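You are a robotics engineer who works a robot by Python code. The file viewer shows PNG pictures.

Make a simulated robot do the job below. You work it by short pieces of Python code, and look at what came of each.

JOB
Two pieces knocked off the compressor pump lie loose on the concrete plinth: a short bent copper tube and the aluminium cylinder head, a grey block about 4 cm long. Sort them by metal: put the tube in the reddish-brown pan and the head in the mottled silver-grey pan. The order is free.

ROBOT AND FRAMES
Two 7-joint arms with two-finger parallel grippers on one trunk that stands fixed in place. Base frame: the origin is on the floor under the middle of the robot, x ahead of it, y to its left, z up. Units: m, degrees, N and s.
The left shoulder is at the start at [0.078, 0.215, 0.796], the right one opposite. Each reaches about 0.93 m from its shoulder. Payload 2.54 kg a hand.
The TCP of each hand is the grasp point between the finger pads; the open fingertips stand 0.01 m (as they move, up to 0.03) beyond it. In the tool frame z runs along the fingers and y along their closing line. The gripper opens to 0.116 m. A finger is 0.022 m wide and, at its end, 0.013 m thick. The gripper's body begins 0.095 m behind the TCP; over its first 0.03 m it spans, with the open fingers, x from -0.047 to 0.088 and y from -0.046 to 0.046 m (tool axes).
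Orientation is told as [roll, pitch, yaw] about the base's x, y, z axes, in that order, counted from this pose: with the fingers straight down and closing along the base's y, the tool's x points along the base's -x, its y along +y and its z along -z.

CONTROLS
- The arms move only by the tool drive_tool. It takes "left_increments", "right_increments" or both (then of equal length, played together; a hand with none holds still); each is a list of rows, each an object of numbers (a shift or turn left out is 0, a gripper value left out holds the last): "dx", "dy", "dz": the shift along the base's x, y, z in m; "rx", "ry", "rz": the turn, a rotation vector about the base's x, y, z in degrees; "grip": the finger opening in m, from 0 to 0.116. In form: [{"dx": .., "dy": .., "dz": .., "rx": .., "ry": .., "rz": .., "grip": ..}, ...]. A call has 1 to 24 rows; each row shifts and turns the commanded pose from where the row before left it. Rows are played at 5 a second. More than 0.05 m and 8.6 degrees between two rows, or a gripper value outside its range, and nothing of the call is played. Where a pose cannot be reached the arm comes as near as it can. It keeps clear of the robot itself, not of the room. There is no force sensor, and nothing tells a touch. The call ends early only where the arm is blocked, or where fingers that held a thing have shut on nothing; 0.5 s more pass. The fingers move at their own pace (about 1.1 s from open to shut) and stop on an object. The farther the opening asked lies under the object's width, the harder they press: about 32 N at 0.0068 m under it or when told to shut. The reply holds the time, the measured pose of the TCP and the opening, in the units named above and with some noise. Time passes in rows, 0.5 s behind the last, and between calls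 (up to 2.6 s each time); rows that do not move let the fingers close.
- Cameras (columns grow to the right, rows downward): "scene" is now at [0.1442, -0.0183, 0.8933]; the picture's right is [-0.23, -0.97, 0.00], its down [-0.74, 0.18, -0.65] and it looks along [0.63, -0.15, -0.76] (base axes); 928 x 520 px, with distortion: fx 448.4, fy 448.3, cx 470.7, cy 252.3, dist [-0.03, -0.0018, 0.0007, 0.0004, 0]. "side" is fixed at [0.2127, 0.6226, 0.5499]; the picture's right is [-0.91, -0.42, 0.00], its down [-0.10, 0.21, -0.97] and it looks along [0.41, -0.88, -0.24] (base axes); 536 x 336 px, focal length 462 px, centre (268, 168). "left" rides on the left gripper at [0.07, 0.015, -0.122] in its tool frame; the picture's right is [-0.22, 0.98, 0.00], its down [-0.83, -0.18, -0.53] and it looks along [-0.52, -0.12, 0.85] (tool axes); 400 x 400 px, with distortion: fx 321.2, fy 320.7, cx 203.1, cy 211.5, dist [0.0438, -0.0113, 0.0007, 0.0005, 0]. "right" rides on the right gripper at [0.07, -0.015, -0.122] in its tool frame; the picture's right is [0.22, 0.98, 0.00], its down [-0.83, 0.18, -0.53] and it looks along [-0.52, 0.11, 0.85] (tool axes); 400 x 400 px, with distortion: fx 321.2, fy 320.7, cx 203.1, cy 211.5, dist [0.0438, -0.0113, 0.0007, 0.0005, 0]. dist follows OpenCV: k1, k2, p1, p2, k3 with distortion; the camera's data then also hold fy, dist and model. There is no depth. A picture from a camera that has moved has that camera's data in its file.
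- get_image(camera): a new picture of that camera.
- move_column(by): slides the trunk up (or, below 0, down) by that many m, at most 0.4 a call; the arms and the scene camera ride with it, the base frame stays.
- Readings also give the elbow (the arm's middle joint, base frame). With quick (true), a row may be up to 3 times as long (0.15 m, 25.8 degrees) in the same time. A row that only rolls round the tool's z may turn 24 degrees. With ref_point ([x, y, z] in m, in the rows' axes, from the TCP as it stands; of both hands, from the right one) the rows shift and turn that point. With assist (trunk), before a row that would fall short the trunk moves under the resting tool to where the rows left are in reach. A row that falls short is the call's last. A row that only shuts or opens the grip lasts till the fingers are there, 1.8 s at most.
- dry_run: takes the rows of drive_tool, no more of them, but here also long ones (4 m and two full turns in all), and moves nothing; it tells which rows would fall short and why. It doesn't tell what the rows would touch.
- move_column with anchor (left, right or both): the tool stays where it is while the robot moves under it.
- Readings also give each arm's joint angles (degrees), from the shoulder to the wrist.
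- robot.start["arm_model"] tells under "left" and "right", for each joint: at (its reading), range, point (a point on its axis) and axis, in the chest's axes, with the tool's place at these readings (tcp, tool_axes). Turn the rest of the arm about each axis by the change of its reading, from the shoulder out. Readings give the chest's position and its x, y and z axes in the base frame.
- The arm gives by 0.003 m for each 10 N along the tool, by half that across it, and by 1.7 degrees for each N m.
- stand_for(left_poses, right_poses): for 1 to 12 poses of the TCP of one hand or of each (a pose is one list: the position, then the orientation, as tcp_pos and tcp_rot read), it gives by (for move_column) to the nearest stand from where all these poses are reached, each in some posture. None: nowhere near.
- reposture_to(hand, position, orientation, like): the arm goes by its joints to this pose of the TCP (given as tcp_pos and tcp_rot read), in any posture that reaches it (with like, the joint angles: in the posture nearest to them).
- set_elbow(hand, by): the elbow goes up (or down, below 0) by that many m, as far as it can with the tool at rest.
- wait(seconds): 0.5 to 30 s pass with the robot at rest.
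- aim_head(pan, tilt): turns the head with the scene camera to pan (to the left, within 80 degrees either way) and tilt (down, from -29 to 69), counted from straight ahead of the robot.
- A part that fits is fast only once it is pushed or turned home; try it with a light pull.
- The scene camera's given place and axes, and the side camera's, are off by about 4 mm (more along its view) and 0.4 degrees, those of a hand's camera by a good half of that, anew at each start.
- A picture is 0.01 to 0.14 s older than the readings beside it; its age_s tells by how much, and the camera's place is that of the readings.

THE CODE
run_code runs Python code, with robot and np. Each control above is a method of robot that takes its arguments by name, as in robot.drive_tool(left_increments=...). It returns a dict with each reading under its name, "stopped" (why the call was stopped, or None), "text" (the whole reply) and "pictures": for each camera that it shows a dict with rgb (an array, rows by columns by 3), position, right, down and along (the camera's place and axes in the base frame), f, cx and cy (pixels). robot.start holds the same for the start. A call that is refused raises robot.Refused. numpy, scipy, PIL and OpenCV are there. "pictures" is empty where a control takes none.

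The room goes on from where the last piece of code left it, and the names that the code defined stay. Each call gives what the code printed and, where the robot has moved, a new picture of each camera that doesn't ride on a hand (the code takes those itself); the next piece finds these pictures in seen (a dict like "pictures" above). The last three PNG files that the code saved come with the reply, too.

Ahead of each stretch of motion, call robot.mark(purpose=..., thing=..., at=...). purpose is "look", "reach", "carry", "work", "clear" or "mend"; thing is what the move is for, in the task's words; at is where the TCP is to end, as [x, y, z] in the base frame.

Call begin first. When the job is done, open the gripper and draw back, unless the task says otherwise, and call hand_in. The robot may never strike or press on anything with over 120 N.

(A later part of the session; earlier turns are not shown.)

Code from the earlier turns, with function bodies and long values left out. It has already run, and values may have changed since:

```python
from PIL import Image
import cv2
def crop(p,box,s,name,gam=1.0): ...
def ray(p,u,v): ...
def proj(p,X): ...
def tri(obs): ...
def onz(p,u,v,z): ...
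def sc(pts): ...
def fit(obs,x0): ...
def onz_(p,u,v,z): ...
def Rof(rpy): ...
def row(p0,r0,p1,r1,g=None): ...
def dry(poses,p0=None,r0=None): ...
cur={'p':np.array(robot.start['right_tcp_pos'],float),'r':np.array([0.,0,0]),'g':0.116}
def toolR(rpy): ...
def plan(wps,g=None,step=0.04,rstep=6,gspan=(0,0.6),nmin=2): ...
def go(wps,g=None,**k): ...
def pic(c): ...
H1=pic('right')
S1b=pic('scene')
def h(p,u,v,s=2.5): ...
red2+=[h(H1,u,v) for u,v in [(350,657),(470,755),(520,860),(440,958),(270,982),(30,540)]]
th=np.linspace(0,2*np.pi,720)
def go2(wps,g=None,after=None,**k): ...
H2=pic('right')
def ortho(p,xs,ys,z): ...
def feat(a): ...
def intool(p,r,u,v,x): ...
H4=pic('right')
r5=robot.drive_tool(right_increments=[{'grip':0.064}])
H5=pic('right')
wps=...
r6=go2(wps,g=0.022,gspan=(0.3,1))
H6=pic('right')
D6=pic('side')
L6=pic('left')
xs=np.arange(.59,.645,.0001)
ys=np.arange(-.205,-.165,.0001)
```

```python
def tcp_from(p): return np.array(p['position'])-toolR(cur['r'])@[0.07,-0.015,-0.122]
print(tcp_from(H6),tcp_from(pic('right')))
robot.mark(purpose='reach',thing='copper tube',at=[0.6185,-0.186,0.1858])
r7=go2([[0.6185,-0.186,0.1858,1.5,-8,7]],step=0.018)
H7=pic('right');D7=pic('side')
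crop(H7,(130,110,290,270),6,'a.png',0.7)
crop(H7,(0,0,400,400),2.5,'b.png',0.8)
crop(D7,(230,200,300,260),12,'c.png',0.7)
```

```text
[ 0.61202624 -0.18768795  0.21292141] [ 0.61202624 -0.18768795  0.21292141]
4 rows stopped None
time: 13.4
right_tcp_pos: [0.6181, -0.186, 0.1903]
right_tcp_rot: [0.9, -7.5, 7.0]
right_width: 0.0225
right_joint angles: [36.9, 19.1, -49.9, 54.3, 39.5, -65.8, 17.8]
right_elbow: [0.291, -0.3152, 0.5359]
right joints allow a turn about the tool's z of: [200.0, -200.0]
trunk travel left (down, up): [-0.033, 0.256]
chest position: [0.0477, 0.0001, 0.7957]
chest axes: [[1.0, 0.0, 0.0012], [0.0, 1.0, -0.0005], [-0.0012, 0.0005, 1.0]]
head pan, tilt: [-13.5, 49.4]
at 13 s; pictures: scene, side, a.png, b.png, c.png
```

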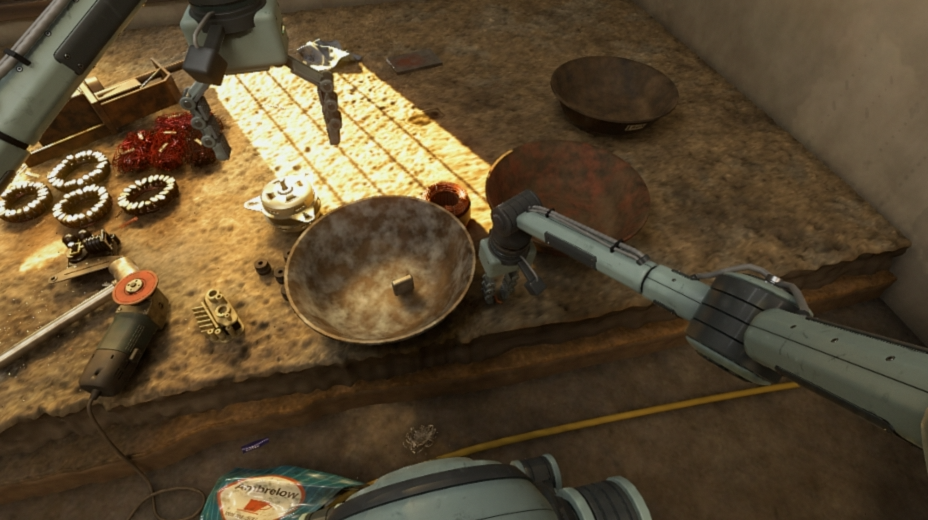

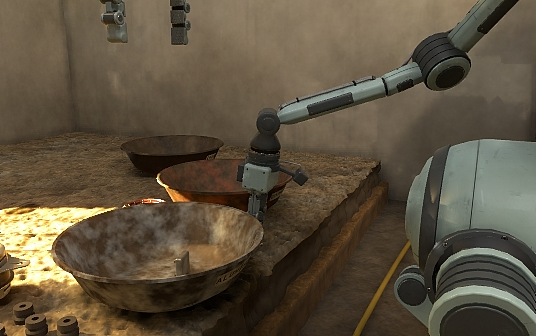

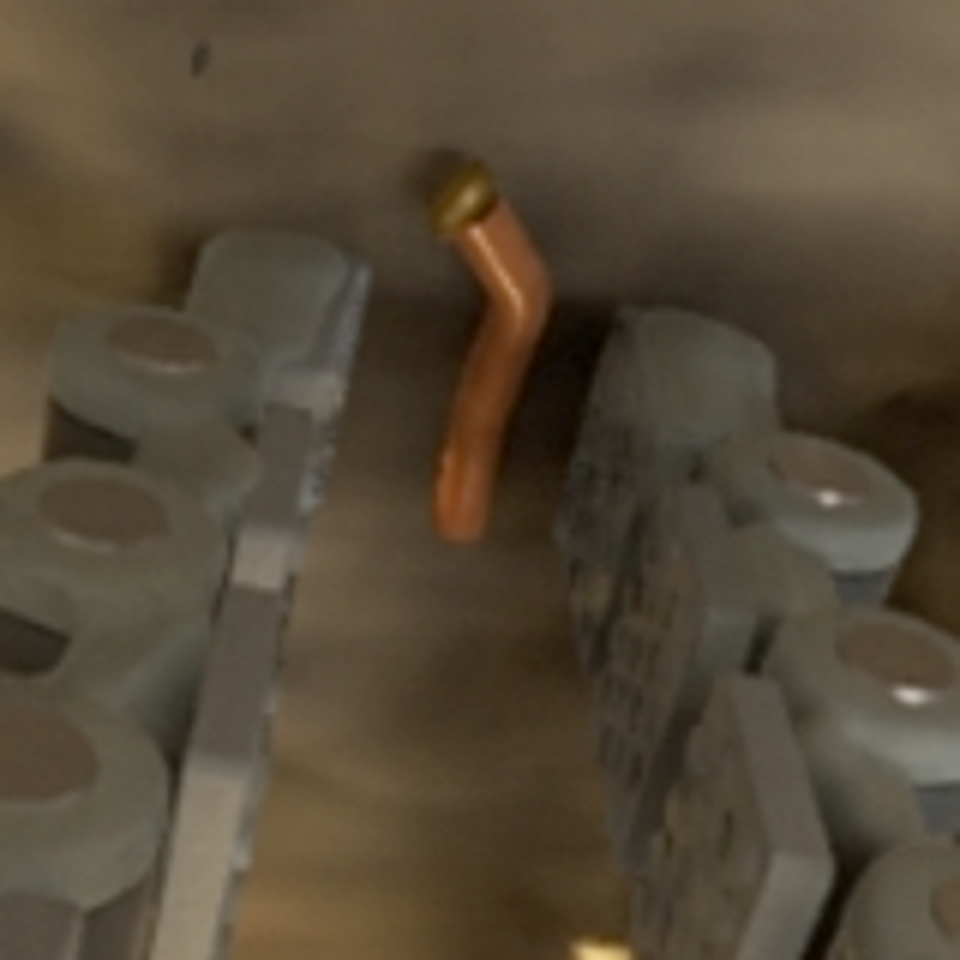

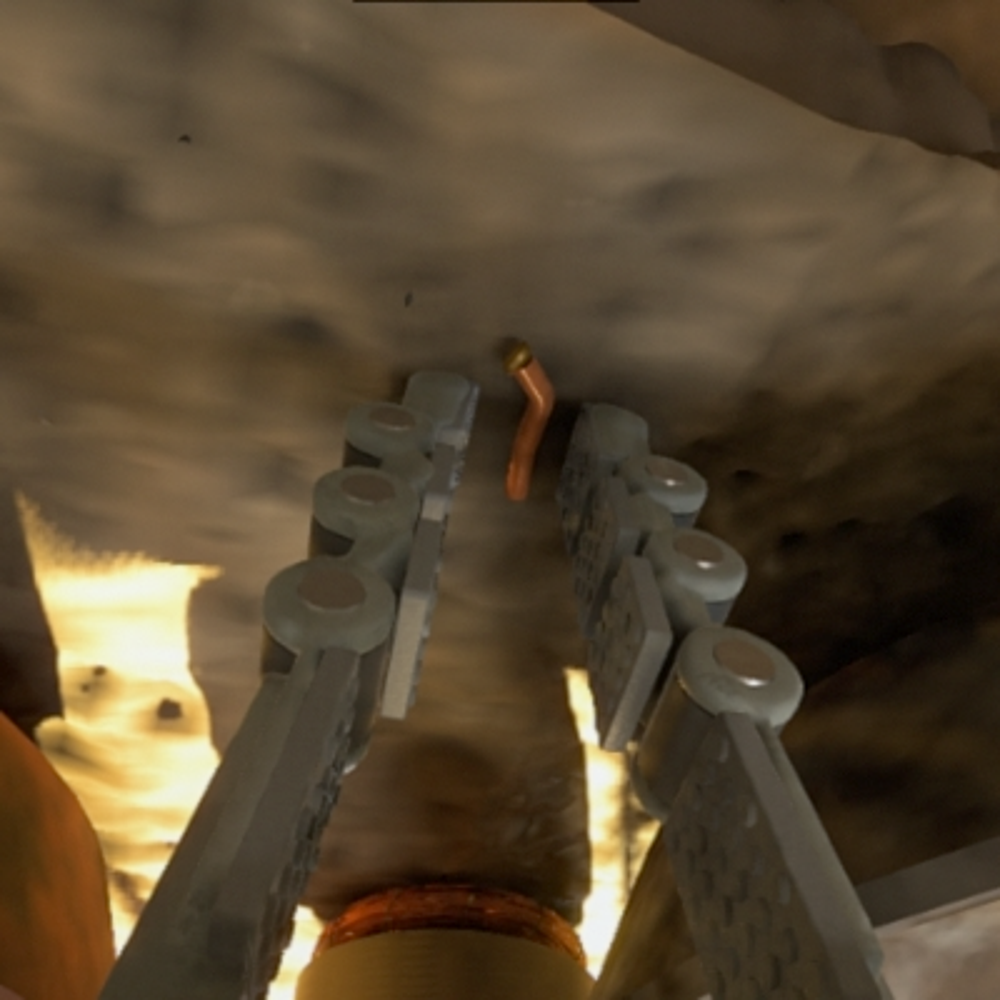

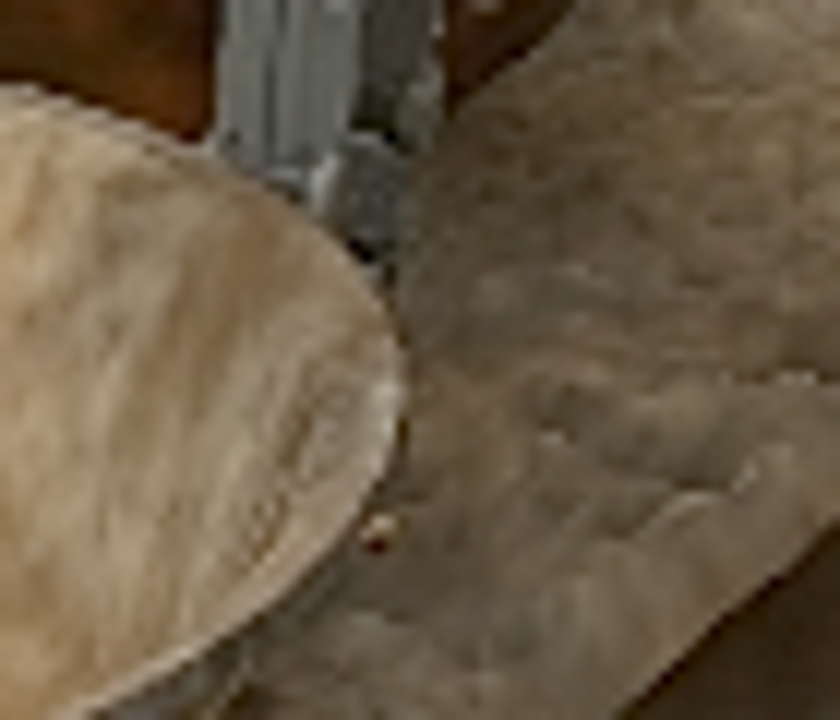

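```python
robot.mark(purpose='reach',thing='copper tube',at=[0.6185,-0.186,0.19])
r8=robot.drive_tool(right_increments=[{'dz':0.0042},{'grip':0.0}]);cur['p'][2]+=0.0042
print(r8['stopped'],r8['right_tcp_pos'],r8['right_tcp_rot'],r8['right_width'])
H8=pic('right')
crop(H8,(130,110,290,270),6,'a.png',0.7)
crop(H8,(0,0,400,400),2.5,'b.png',0.8)
```

```text
None [0.6186, -0.1858, 0.1898] [1.5, -7.8, 7.0] 0.0049
at 14 s; pictures: scene, side, a.png, b.png
```

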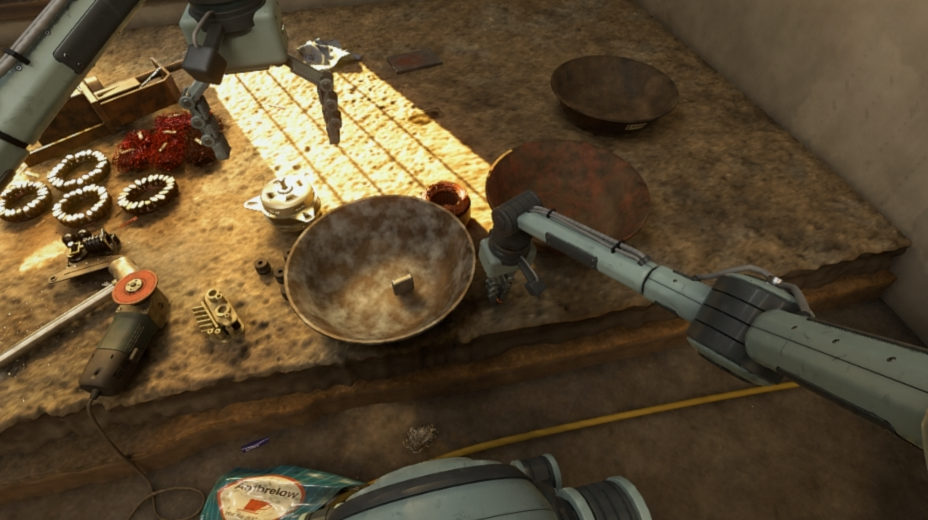

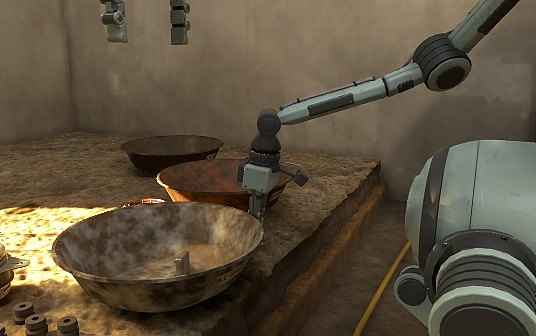

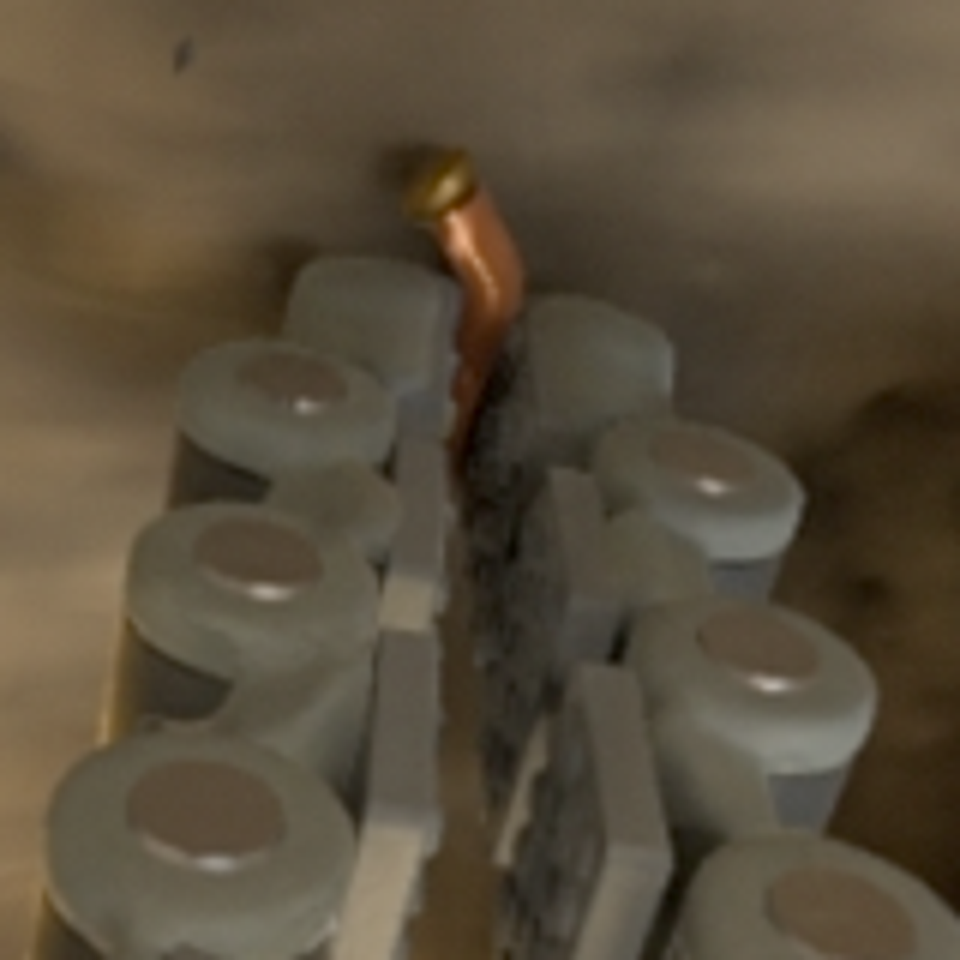

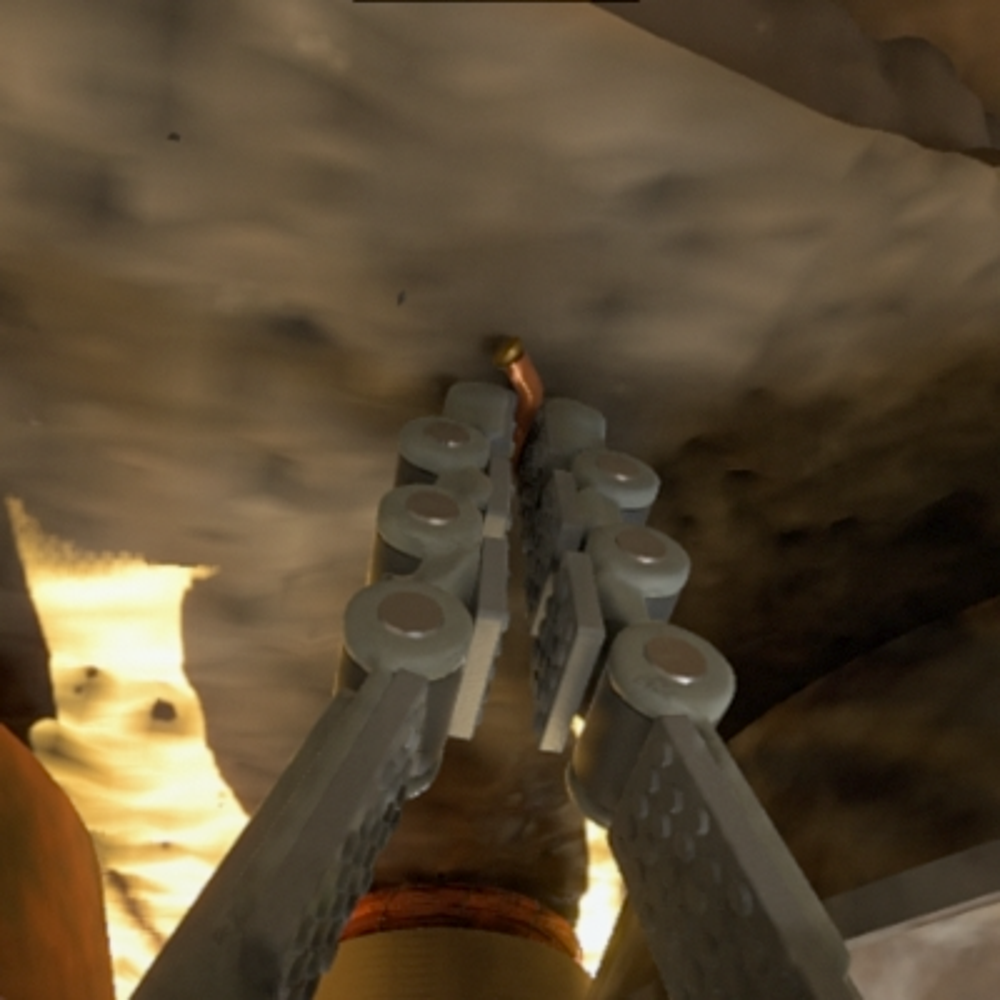

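```python
def intool_y(p,r,u,v,y):
    T=np.array(r['right_tcp_pos']);Rt=toolR(r['right_tcp_rot']);o,d=ray(p,u,v);o=Rt.T@(o-T);d=Rt.T@d
    return (o+d*(y-o[1])/d[1]).round(4)
for y in (0,-.015,-.035): print([intool_y(D6,r6,200+u/7-.5,130+v/7-.5,y) for u,v in [(742,313),(790,262),(682,265)]])
S8=pic('scene');D8=pic('side')
red3=[o for o in red2 if o[0] is not S1b]+[h(H2,u,v) for u,v in [(0,805),(300,890),(460,970)]]+[h(H6,u,v) for u,v in [(0,845),(120,935)]]+[(D6,200+655/7-.5,130+315/7-.5)]
fr=fit(red3,[.8,-.39,.255,.175]);print(fr)
c3=fr[0];rim=np.c_[c3[0]+c3[3]*np.cos(th),c3[1]+c3[3]*np.sin(th),np.full(720,c3[2]+.002)]
hand=np.array([[x,y,z] for x,z in [(.088,-.116),(.075,-.118),(.06,-.125),(.1,-.135)] for y in np.linspace(-.04,.005,6)]+[[x,y,z] for x in(-.03,0,.03) for y in(-.046,0,.046) for z in(-.095,-.12)]+[[x,y,z] for x in(-.013,.013) for y in(-.033,.033) for z in np.arange(-.09,.03,.01)])
def clear(q,rim=rim):
    F=np.array(q[:3])+hand@toolR(q[3:]).T
    return round(float(np.linalg.norm(F[:,None]-rim[None],axis=2).min()),3)
c=(cur['p'],cur['r'])
for pit in(-16,-19,-22,-25):
  for x in(.70,.71,.72,.73):
    q=[x,-0.37,0.195,0,pit,-12]
    print(q,clear(q),dry([q],*c)[:110].strip())
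im=S8['rgb'].copy();im2=D8['rgb'].copy()
for u,v in proj(S8,rim[::12]): cv2.circle(im,(int(round(u)),int(round(v))),0,(0,255,0),-1)
for u,v in proj(D8,rim[::12]): cv2.circle(im2,(int(round(u)),int(round(v))),0,(0,255,0),-1)
crop({'rgb':im},(460,120,700,290),4,'a.png',.7);crop({'rgb':im2},(140,130,340,240),5,'b.png',.7)
```

```text
[array([ 0.0819,  0.    , -0.1234]), array([ 0.0928,  0.    , -0.1406]), array([ 0.0628,  0.    , -0.1333])]
[array([ 0.0791, -0.015 , -0.1197]), array([ 0.0902, -0.015 , -0.1372]), array([ 0.0596, -0.015 , -0.1297])]
[array([ 0.0753, -0.035 , -0.1147]), array([ 0.0866, -0.035 , -0.1326]), array([ 0.0554, -0.035 , -0.125 ])]
(array([ 0.7981, -0.3905,  0.2537,  0.18  ]), array([-0.005,  0.012, -0.005,  0.003, -0.002, -0.004,  0.003,  0.002,
        0.   , -0.002,  0.002, -0.005, -0.004,  0.001,  0.004,  0.002,
        0.002,  0.002, -0.008]))
[0.7, -0.37, 0.195, 0, -16, -12] 0.029 every row is in reach
[0.71, -0.37, 0.195, 0, -16, -12] 0.035 right hand would fall short: row 1 (row 1: the arm is stretched; short by 0.008 m and 1.0 degrees; no clear po
[0.72, -0.37, 0.195, 0, -16, -12] 0.032 right hand would fall short: row 1 (row 1: joint 4 at its end (1 is at the shoulder); short by 0.026 m and 3.0
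[0.73, -0.37, 0.195, 0, -16, -12] 0.028 right hand would fall short: row 1 (row 1: the arm is stretched; short by 0.042 m and 4.0 degrees; no clear po
[0.7, -0.37, 0.195, 0, -19, -12] 0.024 every row is in reach
[0.71, -0.37, 0.195, 0, -19, -12] 0.03 every row is in reach
[0.72, -0.37, 0.195, 0, -19, -12] 0.028 right hand would fall short: row 1 (row 1: the arm is stretched; short by 0.009 m and 1.0 degrees; no clear po
[0.73, -0.37, 0.195, 0, -19, -12] 0.024 right hand would fall short: row 1 (row 1: joint 4 at its end (1 is at the shoulder); short by 0.027 m and 3.0
[0.7, -0.37, 0.195, 0, -22, -12] 0.019 every row is in reach
[0.71, -0.37, 0.195, 0, -22, -12] 0.025 every row is in reach
[0.72, -0.37, 0.195, 0, -22, -12] 0.025 every row is in reach
[0.73, -0.37, 0.195, 0, -22, -12] 0.021 right hand would fall short: row 1 (row 1: joint 4 at its end (1 is at the shoulder); short by 0.011 m and 1.0
[0.7, -0.37, 0.195, 0, -25, -12] 0.014 every row is in reach
[0.71, -0.37, 0.195, 0, -25, -12] 0.02 every row is in reach
[0.72, -0.37, 0.195, 0, -25, -12] 0.024 every row is in reach
[0.73, -0.37, 0.195, 0, -25, -12] 0.017 every row is in reach
at 14 s; pictures: scene, side, a.png, b.png
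```

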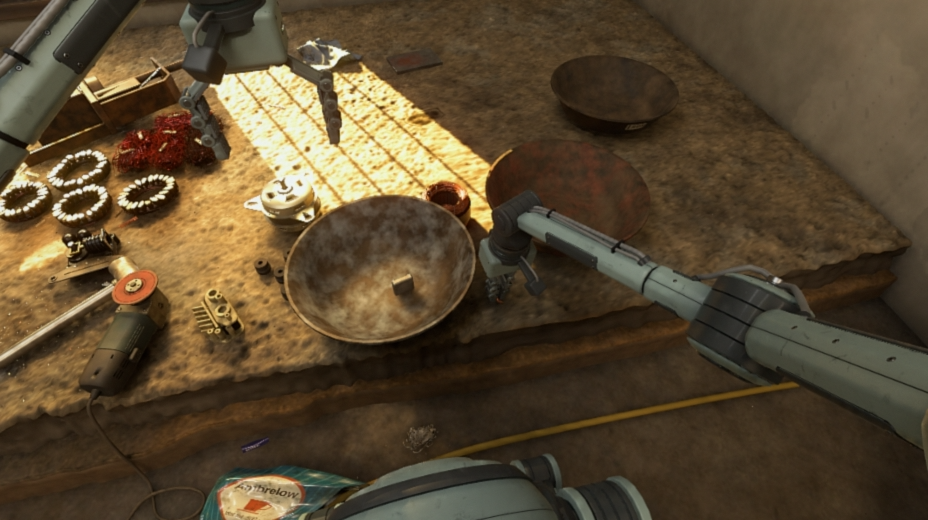

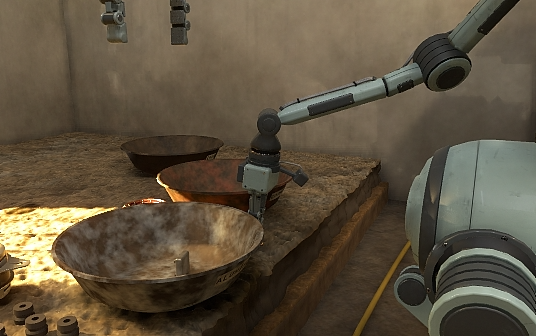

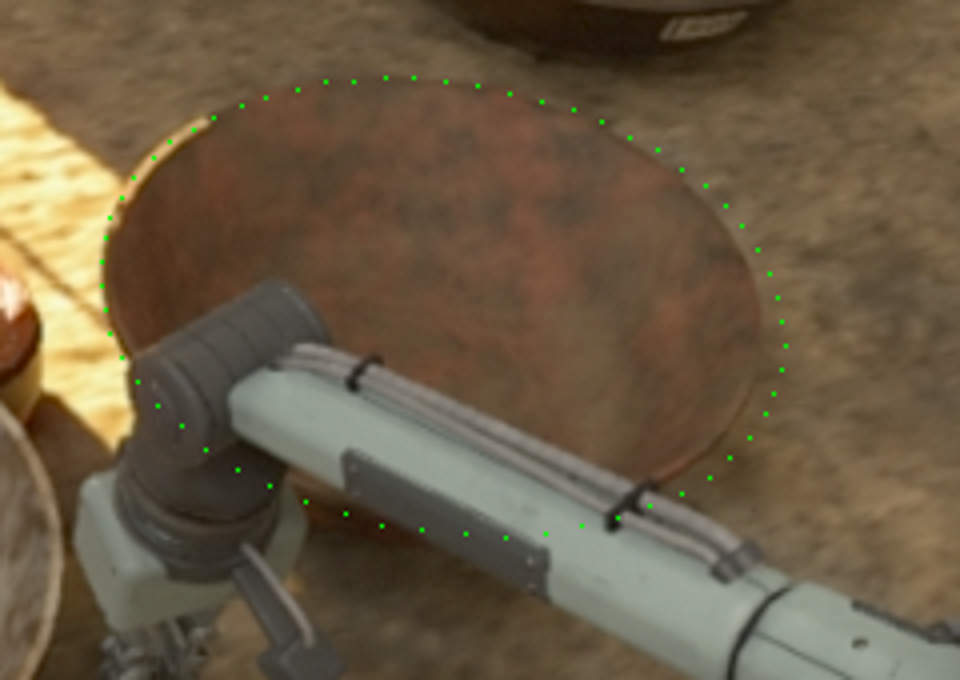

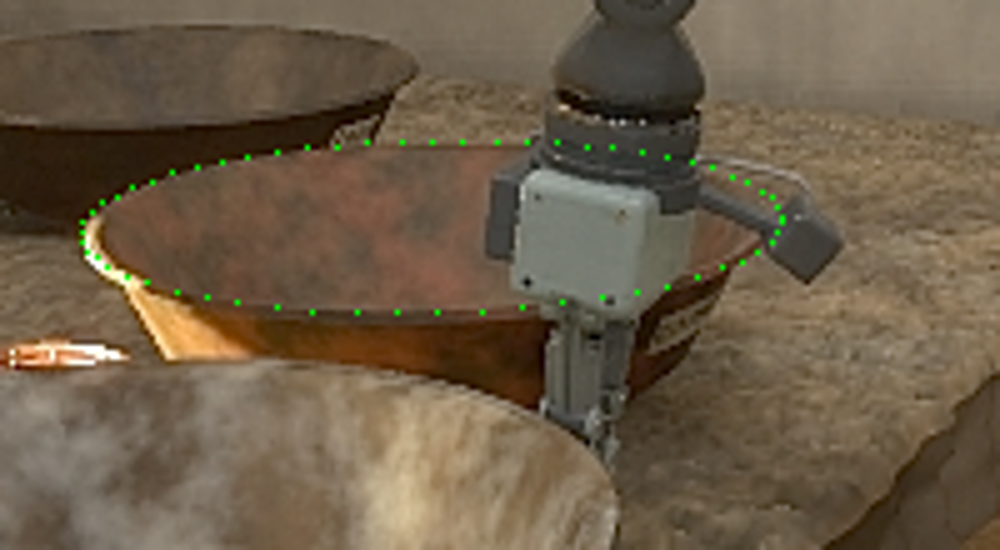

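```python
wps=[[0.615,-0.196,0.24,1,-9,6],[0.625,-0.24,0.305,0,-13,1],[0.68,-0.325,0.31,0,-20,-7],[0.717,-0.365,0.265,0,-24,-11],[0.724,-0.372,0.222,0,-25,-12]]
rimS=np.c_[.688+.177*np.cos(th),.021+.177*np.sin(th),np.full(720,.256)]
pts=plan(wps,step=0.036)[1]
cl=[(clear(q),clear(q,rimS)) for q in pts];print(cl, clear(np.r_[cur['p'],cur['r']],rimS))
if min(c[0] for c in cl)>0.018:
    robot.mark(purpose='carry',thing='copper tube',at=[0.726,-0.372,0.2])
    r9=go2(wps,step=0.036)
    H9=pic('right');D9=pic('side');S9=pic('scene')
    crop(H9,(0,0,400,400),2.5,'a.png',0.8)
    crop(D9,(140,130,340,240),5,'b.png',0.7)
```

```text
[(0.061, 0.012), (0.057, 0.016), (0.045, 0.025), (0.036, 0.048), (0.035, 0.073), (0.03, 0.099), (0.031, 0.125), (0.047, 0.148), (0.066, 0.167), (0.07, 0.171), (0.052, 0.165), (0.042, 0.162)] 0.012
12 rows stopped None
time: 17.3
right_tcp_pos: [0.723, -0.3721, 0.2222]
right_tcp_rot: [-0.2, -25.1, -11.8]
right_width: 0.0049
right_joint angles: [43.3, 23.4, -40.3, 35.2, 37.3, -45.2, 17.3]
right_elbow: [0.3116, -0.3423, 0.5692]
right joints allow a turn about the tool's z of: [170.0, -200.0]
trunk travel left (down, up): [-0.033, 0.256]
chest position: [0.0487, -0.0004, 0.7966]
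chest axes: [[1.0, 0.0, 0.0], [0.0, 1.0, 0.0], [0.0, 0.0, 1.0]]
head pan, tilt: [-13.5, 49.4]
at 17 s; pictures: scene, side, a.png, b.png
```

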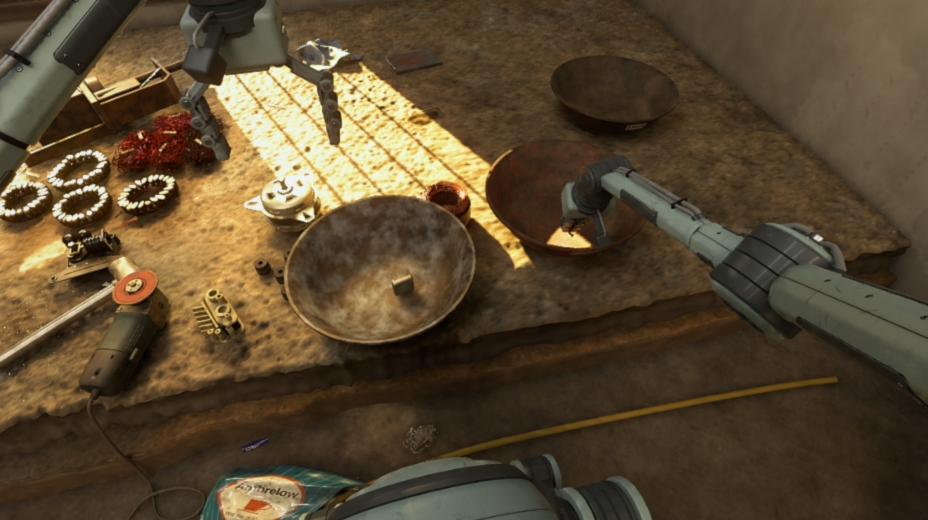

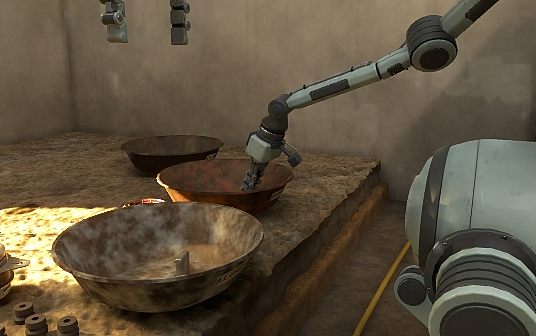

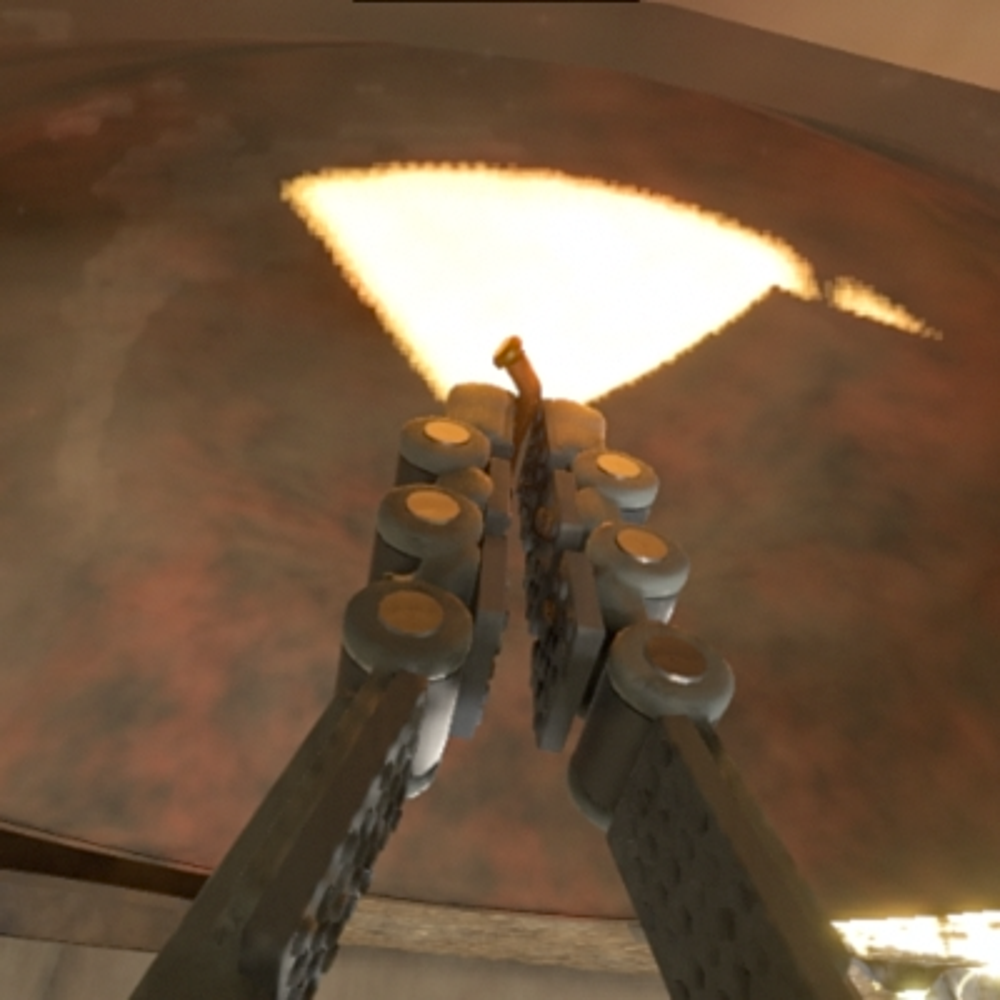

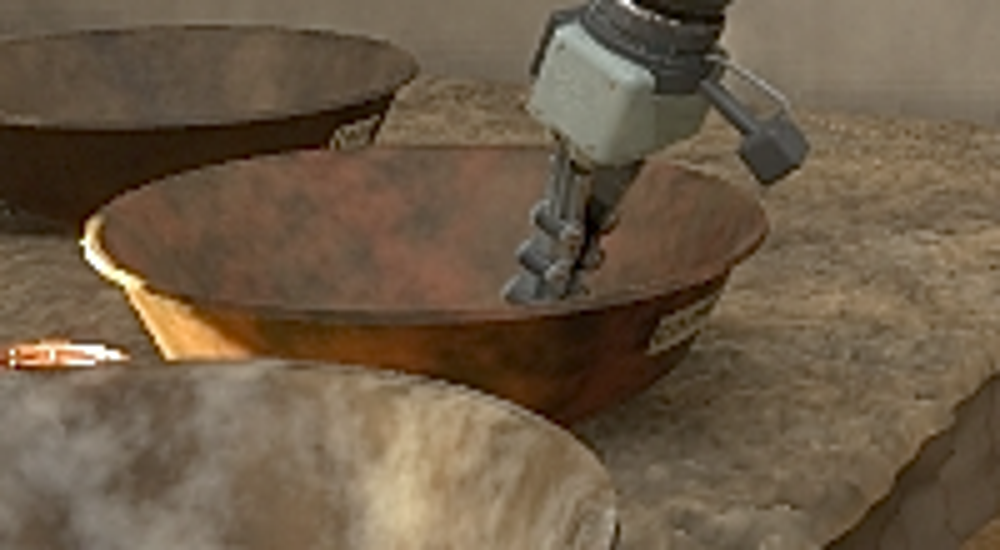

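```python
robot.mark(purpose='carry',thing='copper tube',at=[0.728,-0.373,0.1995])
print(clear([0.728,-0.373,0.1995,0,-25,-12]))
r10=go2([[0.728,-0.373,0.1995,0,-25,-12]],step=0.025)
H10=pic('right');D10=pic('side')
crop(H10,(0,0,400,400),2.5,'a.png',0.9)
crop(D10,(140,130,340,240),5,'b.png',0.7)
```

```text
0.022
3 rows stopped None
time: 18.3
right_tcp_pos: [0.7275, -0.3719, 0.1997]
right_tcp_rot: [-0.2, -24.9, -11.8]
right_width: 0.0049
right_joint angles: [47.4, 17.9, -39.4, 20.1, 39.9, -38.3, 9.8]
right_elbow: [0.3352, -0.3101, 0.579]
right joints allow a turn about the tool's z of: [170.0, -180.0]
trunk travel left (down, up): [-0.033, 0.256]
chest position: [0.0487, -0.0004, 0.7966]
chest axes: [[1.0, 0.0, 0.0], [0.0, 1.0, 0.0], [0.0, 0.0, 1.0]]
head pan, tilt: [-13.5, 49.4]
at 18 s; pictures: scene, side, a.png, b.png
```

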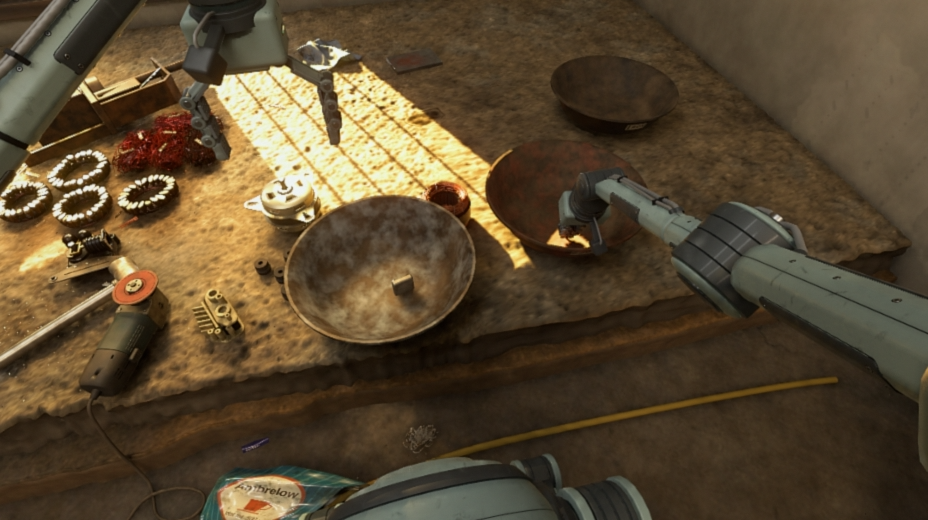

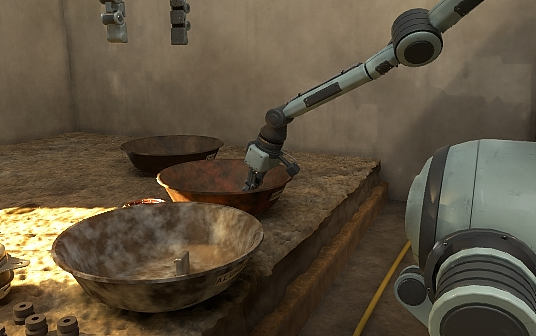

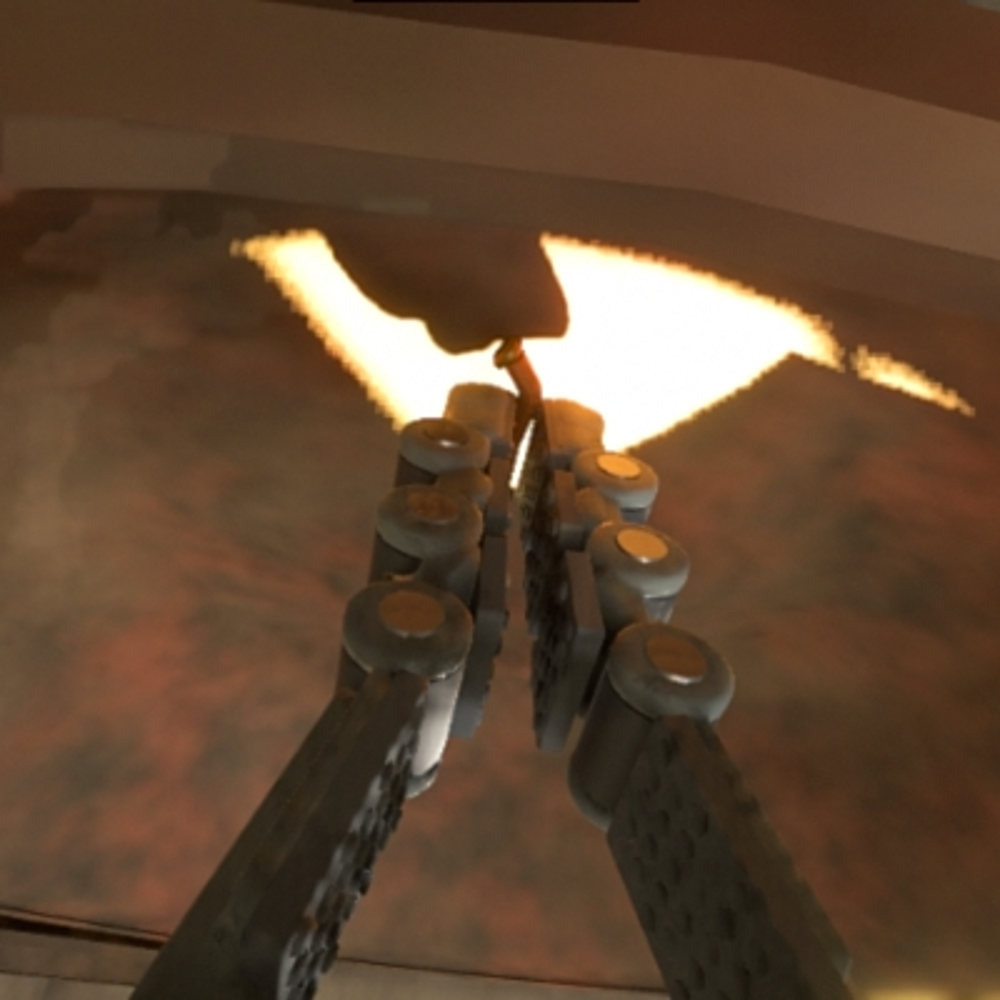

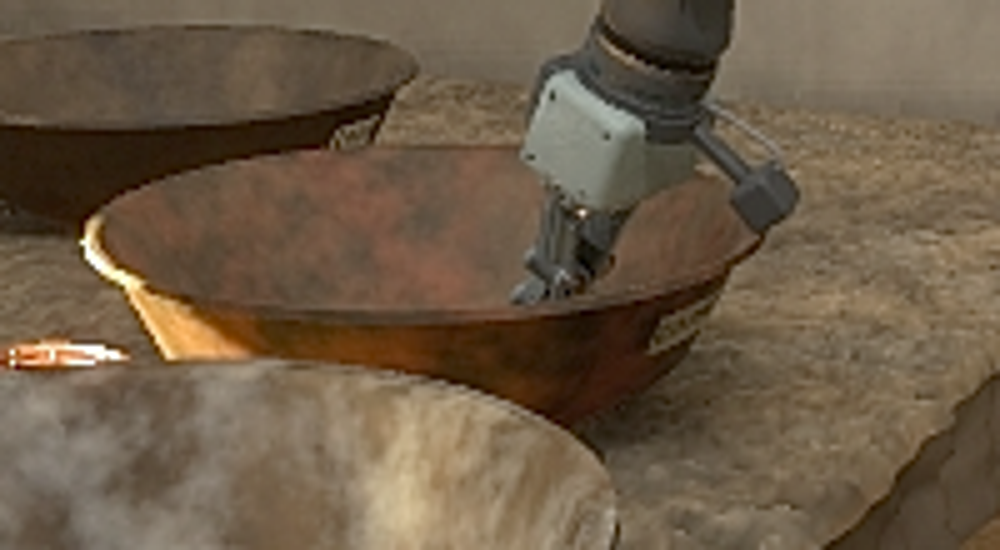

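```python
robot.mark(purpose='clear',thing='copper tube',at=[0.64,-0.39,0.40])
r11=robot.drive_tool(right_increments=[{'grip':0.04}]);print(r11['right_width'],r11['stopped'])
H11=pic('right')
r12=go2([[0.713,-0.372,0.27,0,-23,-11],[0.64,-0.39,0.40,0,-8,-5]],g=0.116,gspan=(0.35,1))
H12=pic('right');S12=pic('scene');D12=pic('side')
Image.fromarray(np.hstack([H11['rgb'],H12['rgb']])).resize((1600,800),Image.BICUBIC).save('a.png')
crop(S12,(270,120,670,360),3,'b.png',0.8)
df=np.abs(S12['rgb'].astype(int)-S1b['rgb'].astype(int)).sum(2)
Image.fromarray(np.clip(df*2,0,255).astype(np.uint8)).save('c.png')
```

```text
0.0398 None
8 rows stopped None
time: 21.3
right_tcp_pos: [0.639, -0.3906, 0.4001]
right_tcp_rot: [0.0, -8.2, -4.9]
right_width: 0.1154
right_joint angles: [43.8, 43.6, -38.1, 72.8, 52.8, -86.4, 17.8]
right_elbow: [0.2714, -0.4464, 0.6195]
right joints allow a turn about the tool's z of: [210.0, -190.0]
trunk travel left (down, up): [-0.033, 0.256]
chest position: [0.0482, 0.0003, 0.7973]
chest axes: [[1.0, 0.0, 0.0], [0.0, 1.0, 0.0], [0.0, 0.0, 1.0]]
head pan, tilt: [-13.5, 49.4]
at 21 s; pictures: scene, side, a.png, b.png, c.png
```

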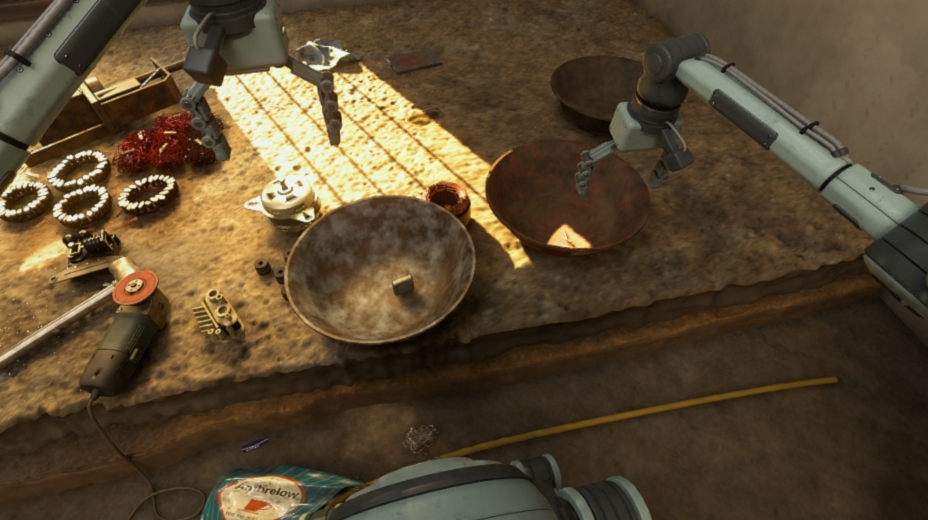

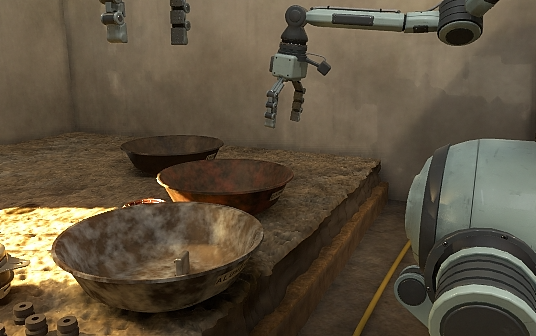

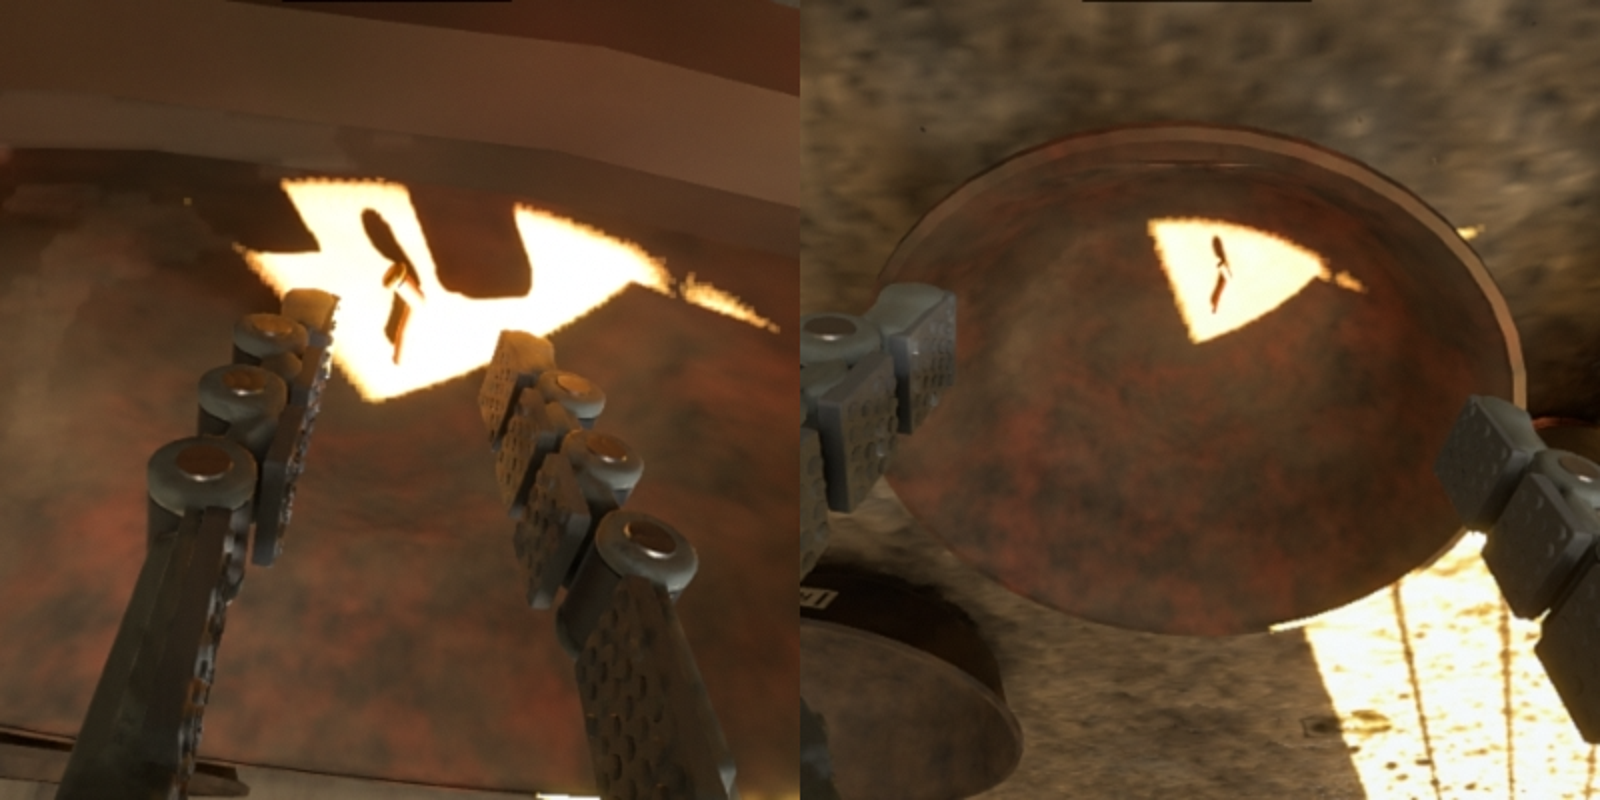

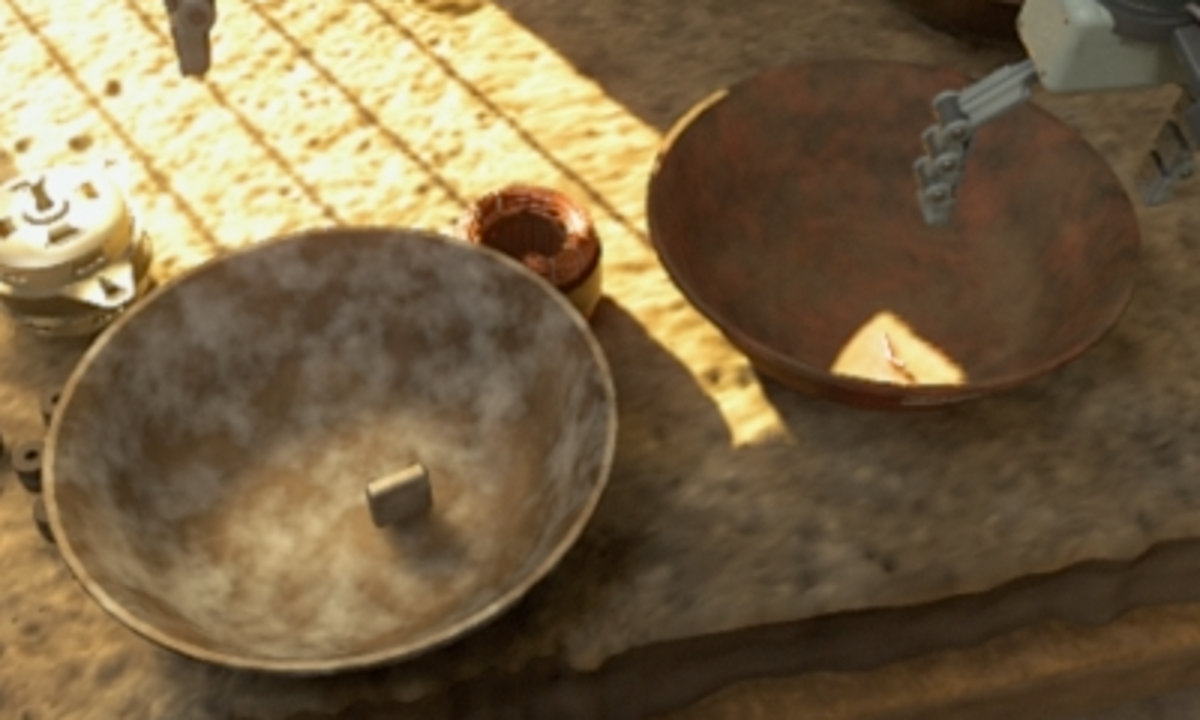

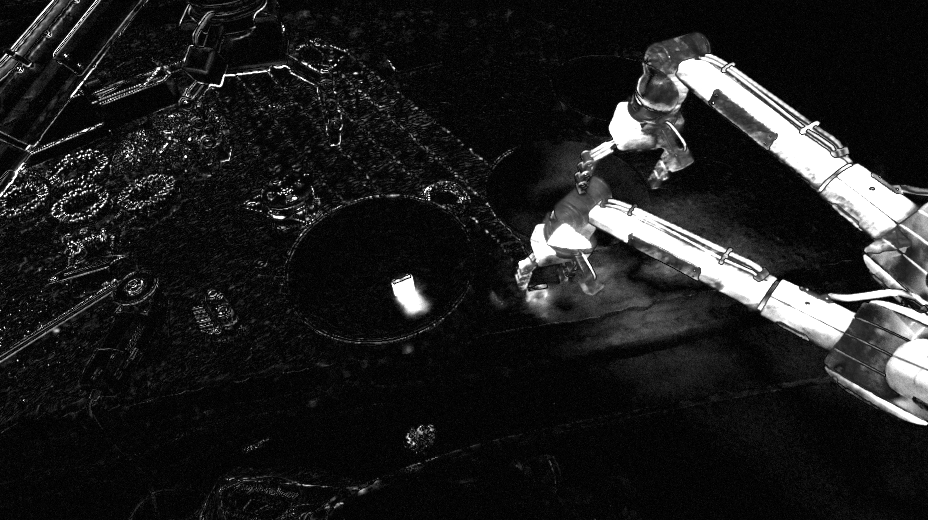

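Request:
hand_in()

```text
Handed in.
```

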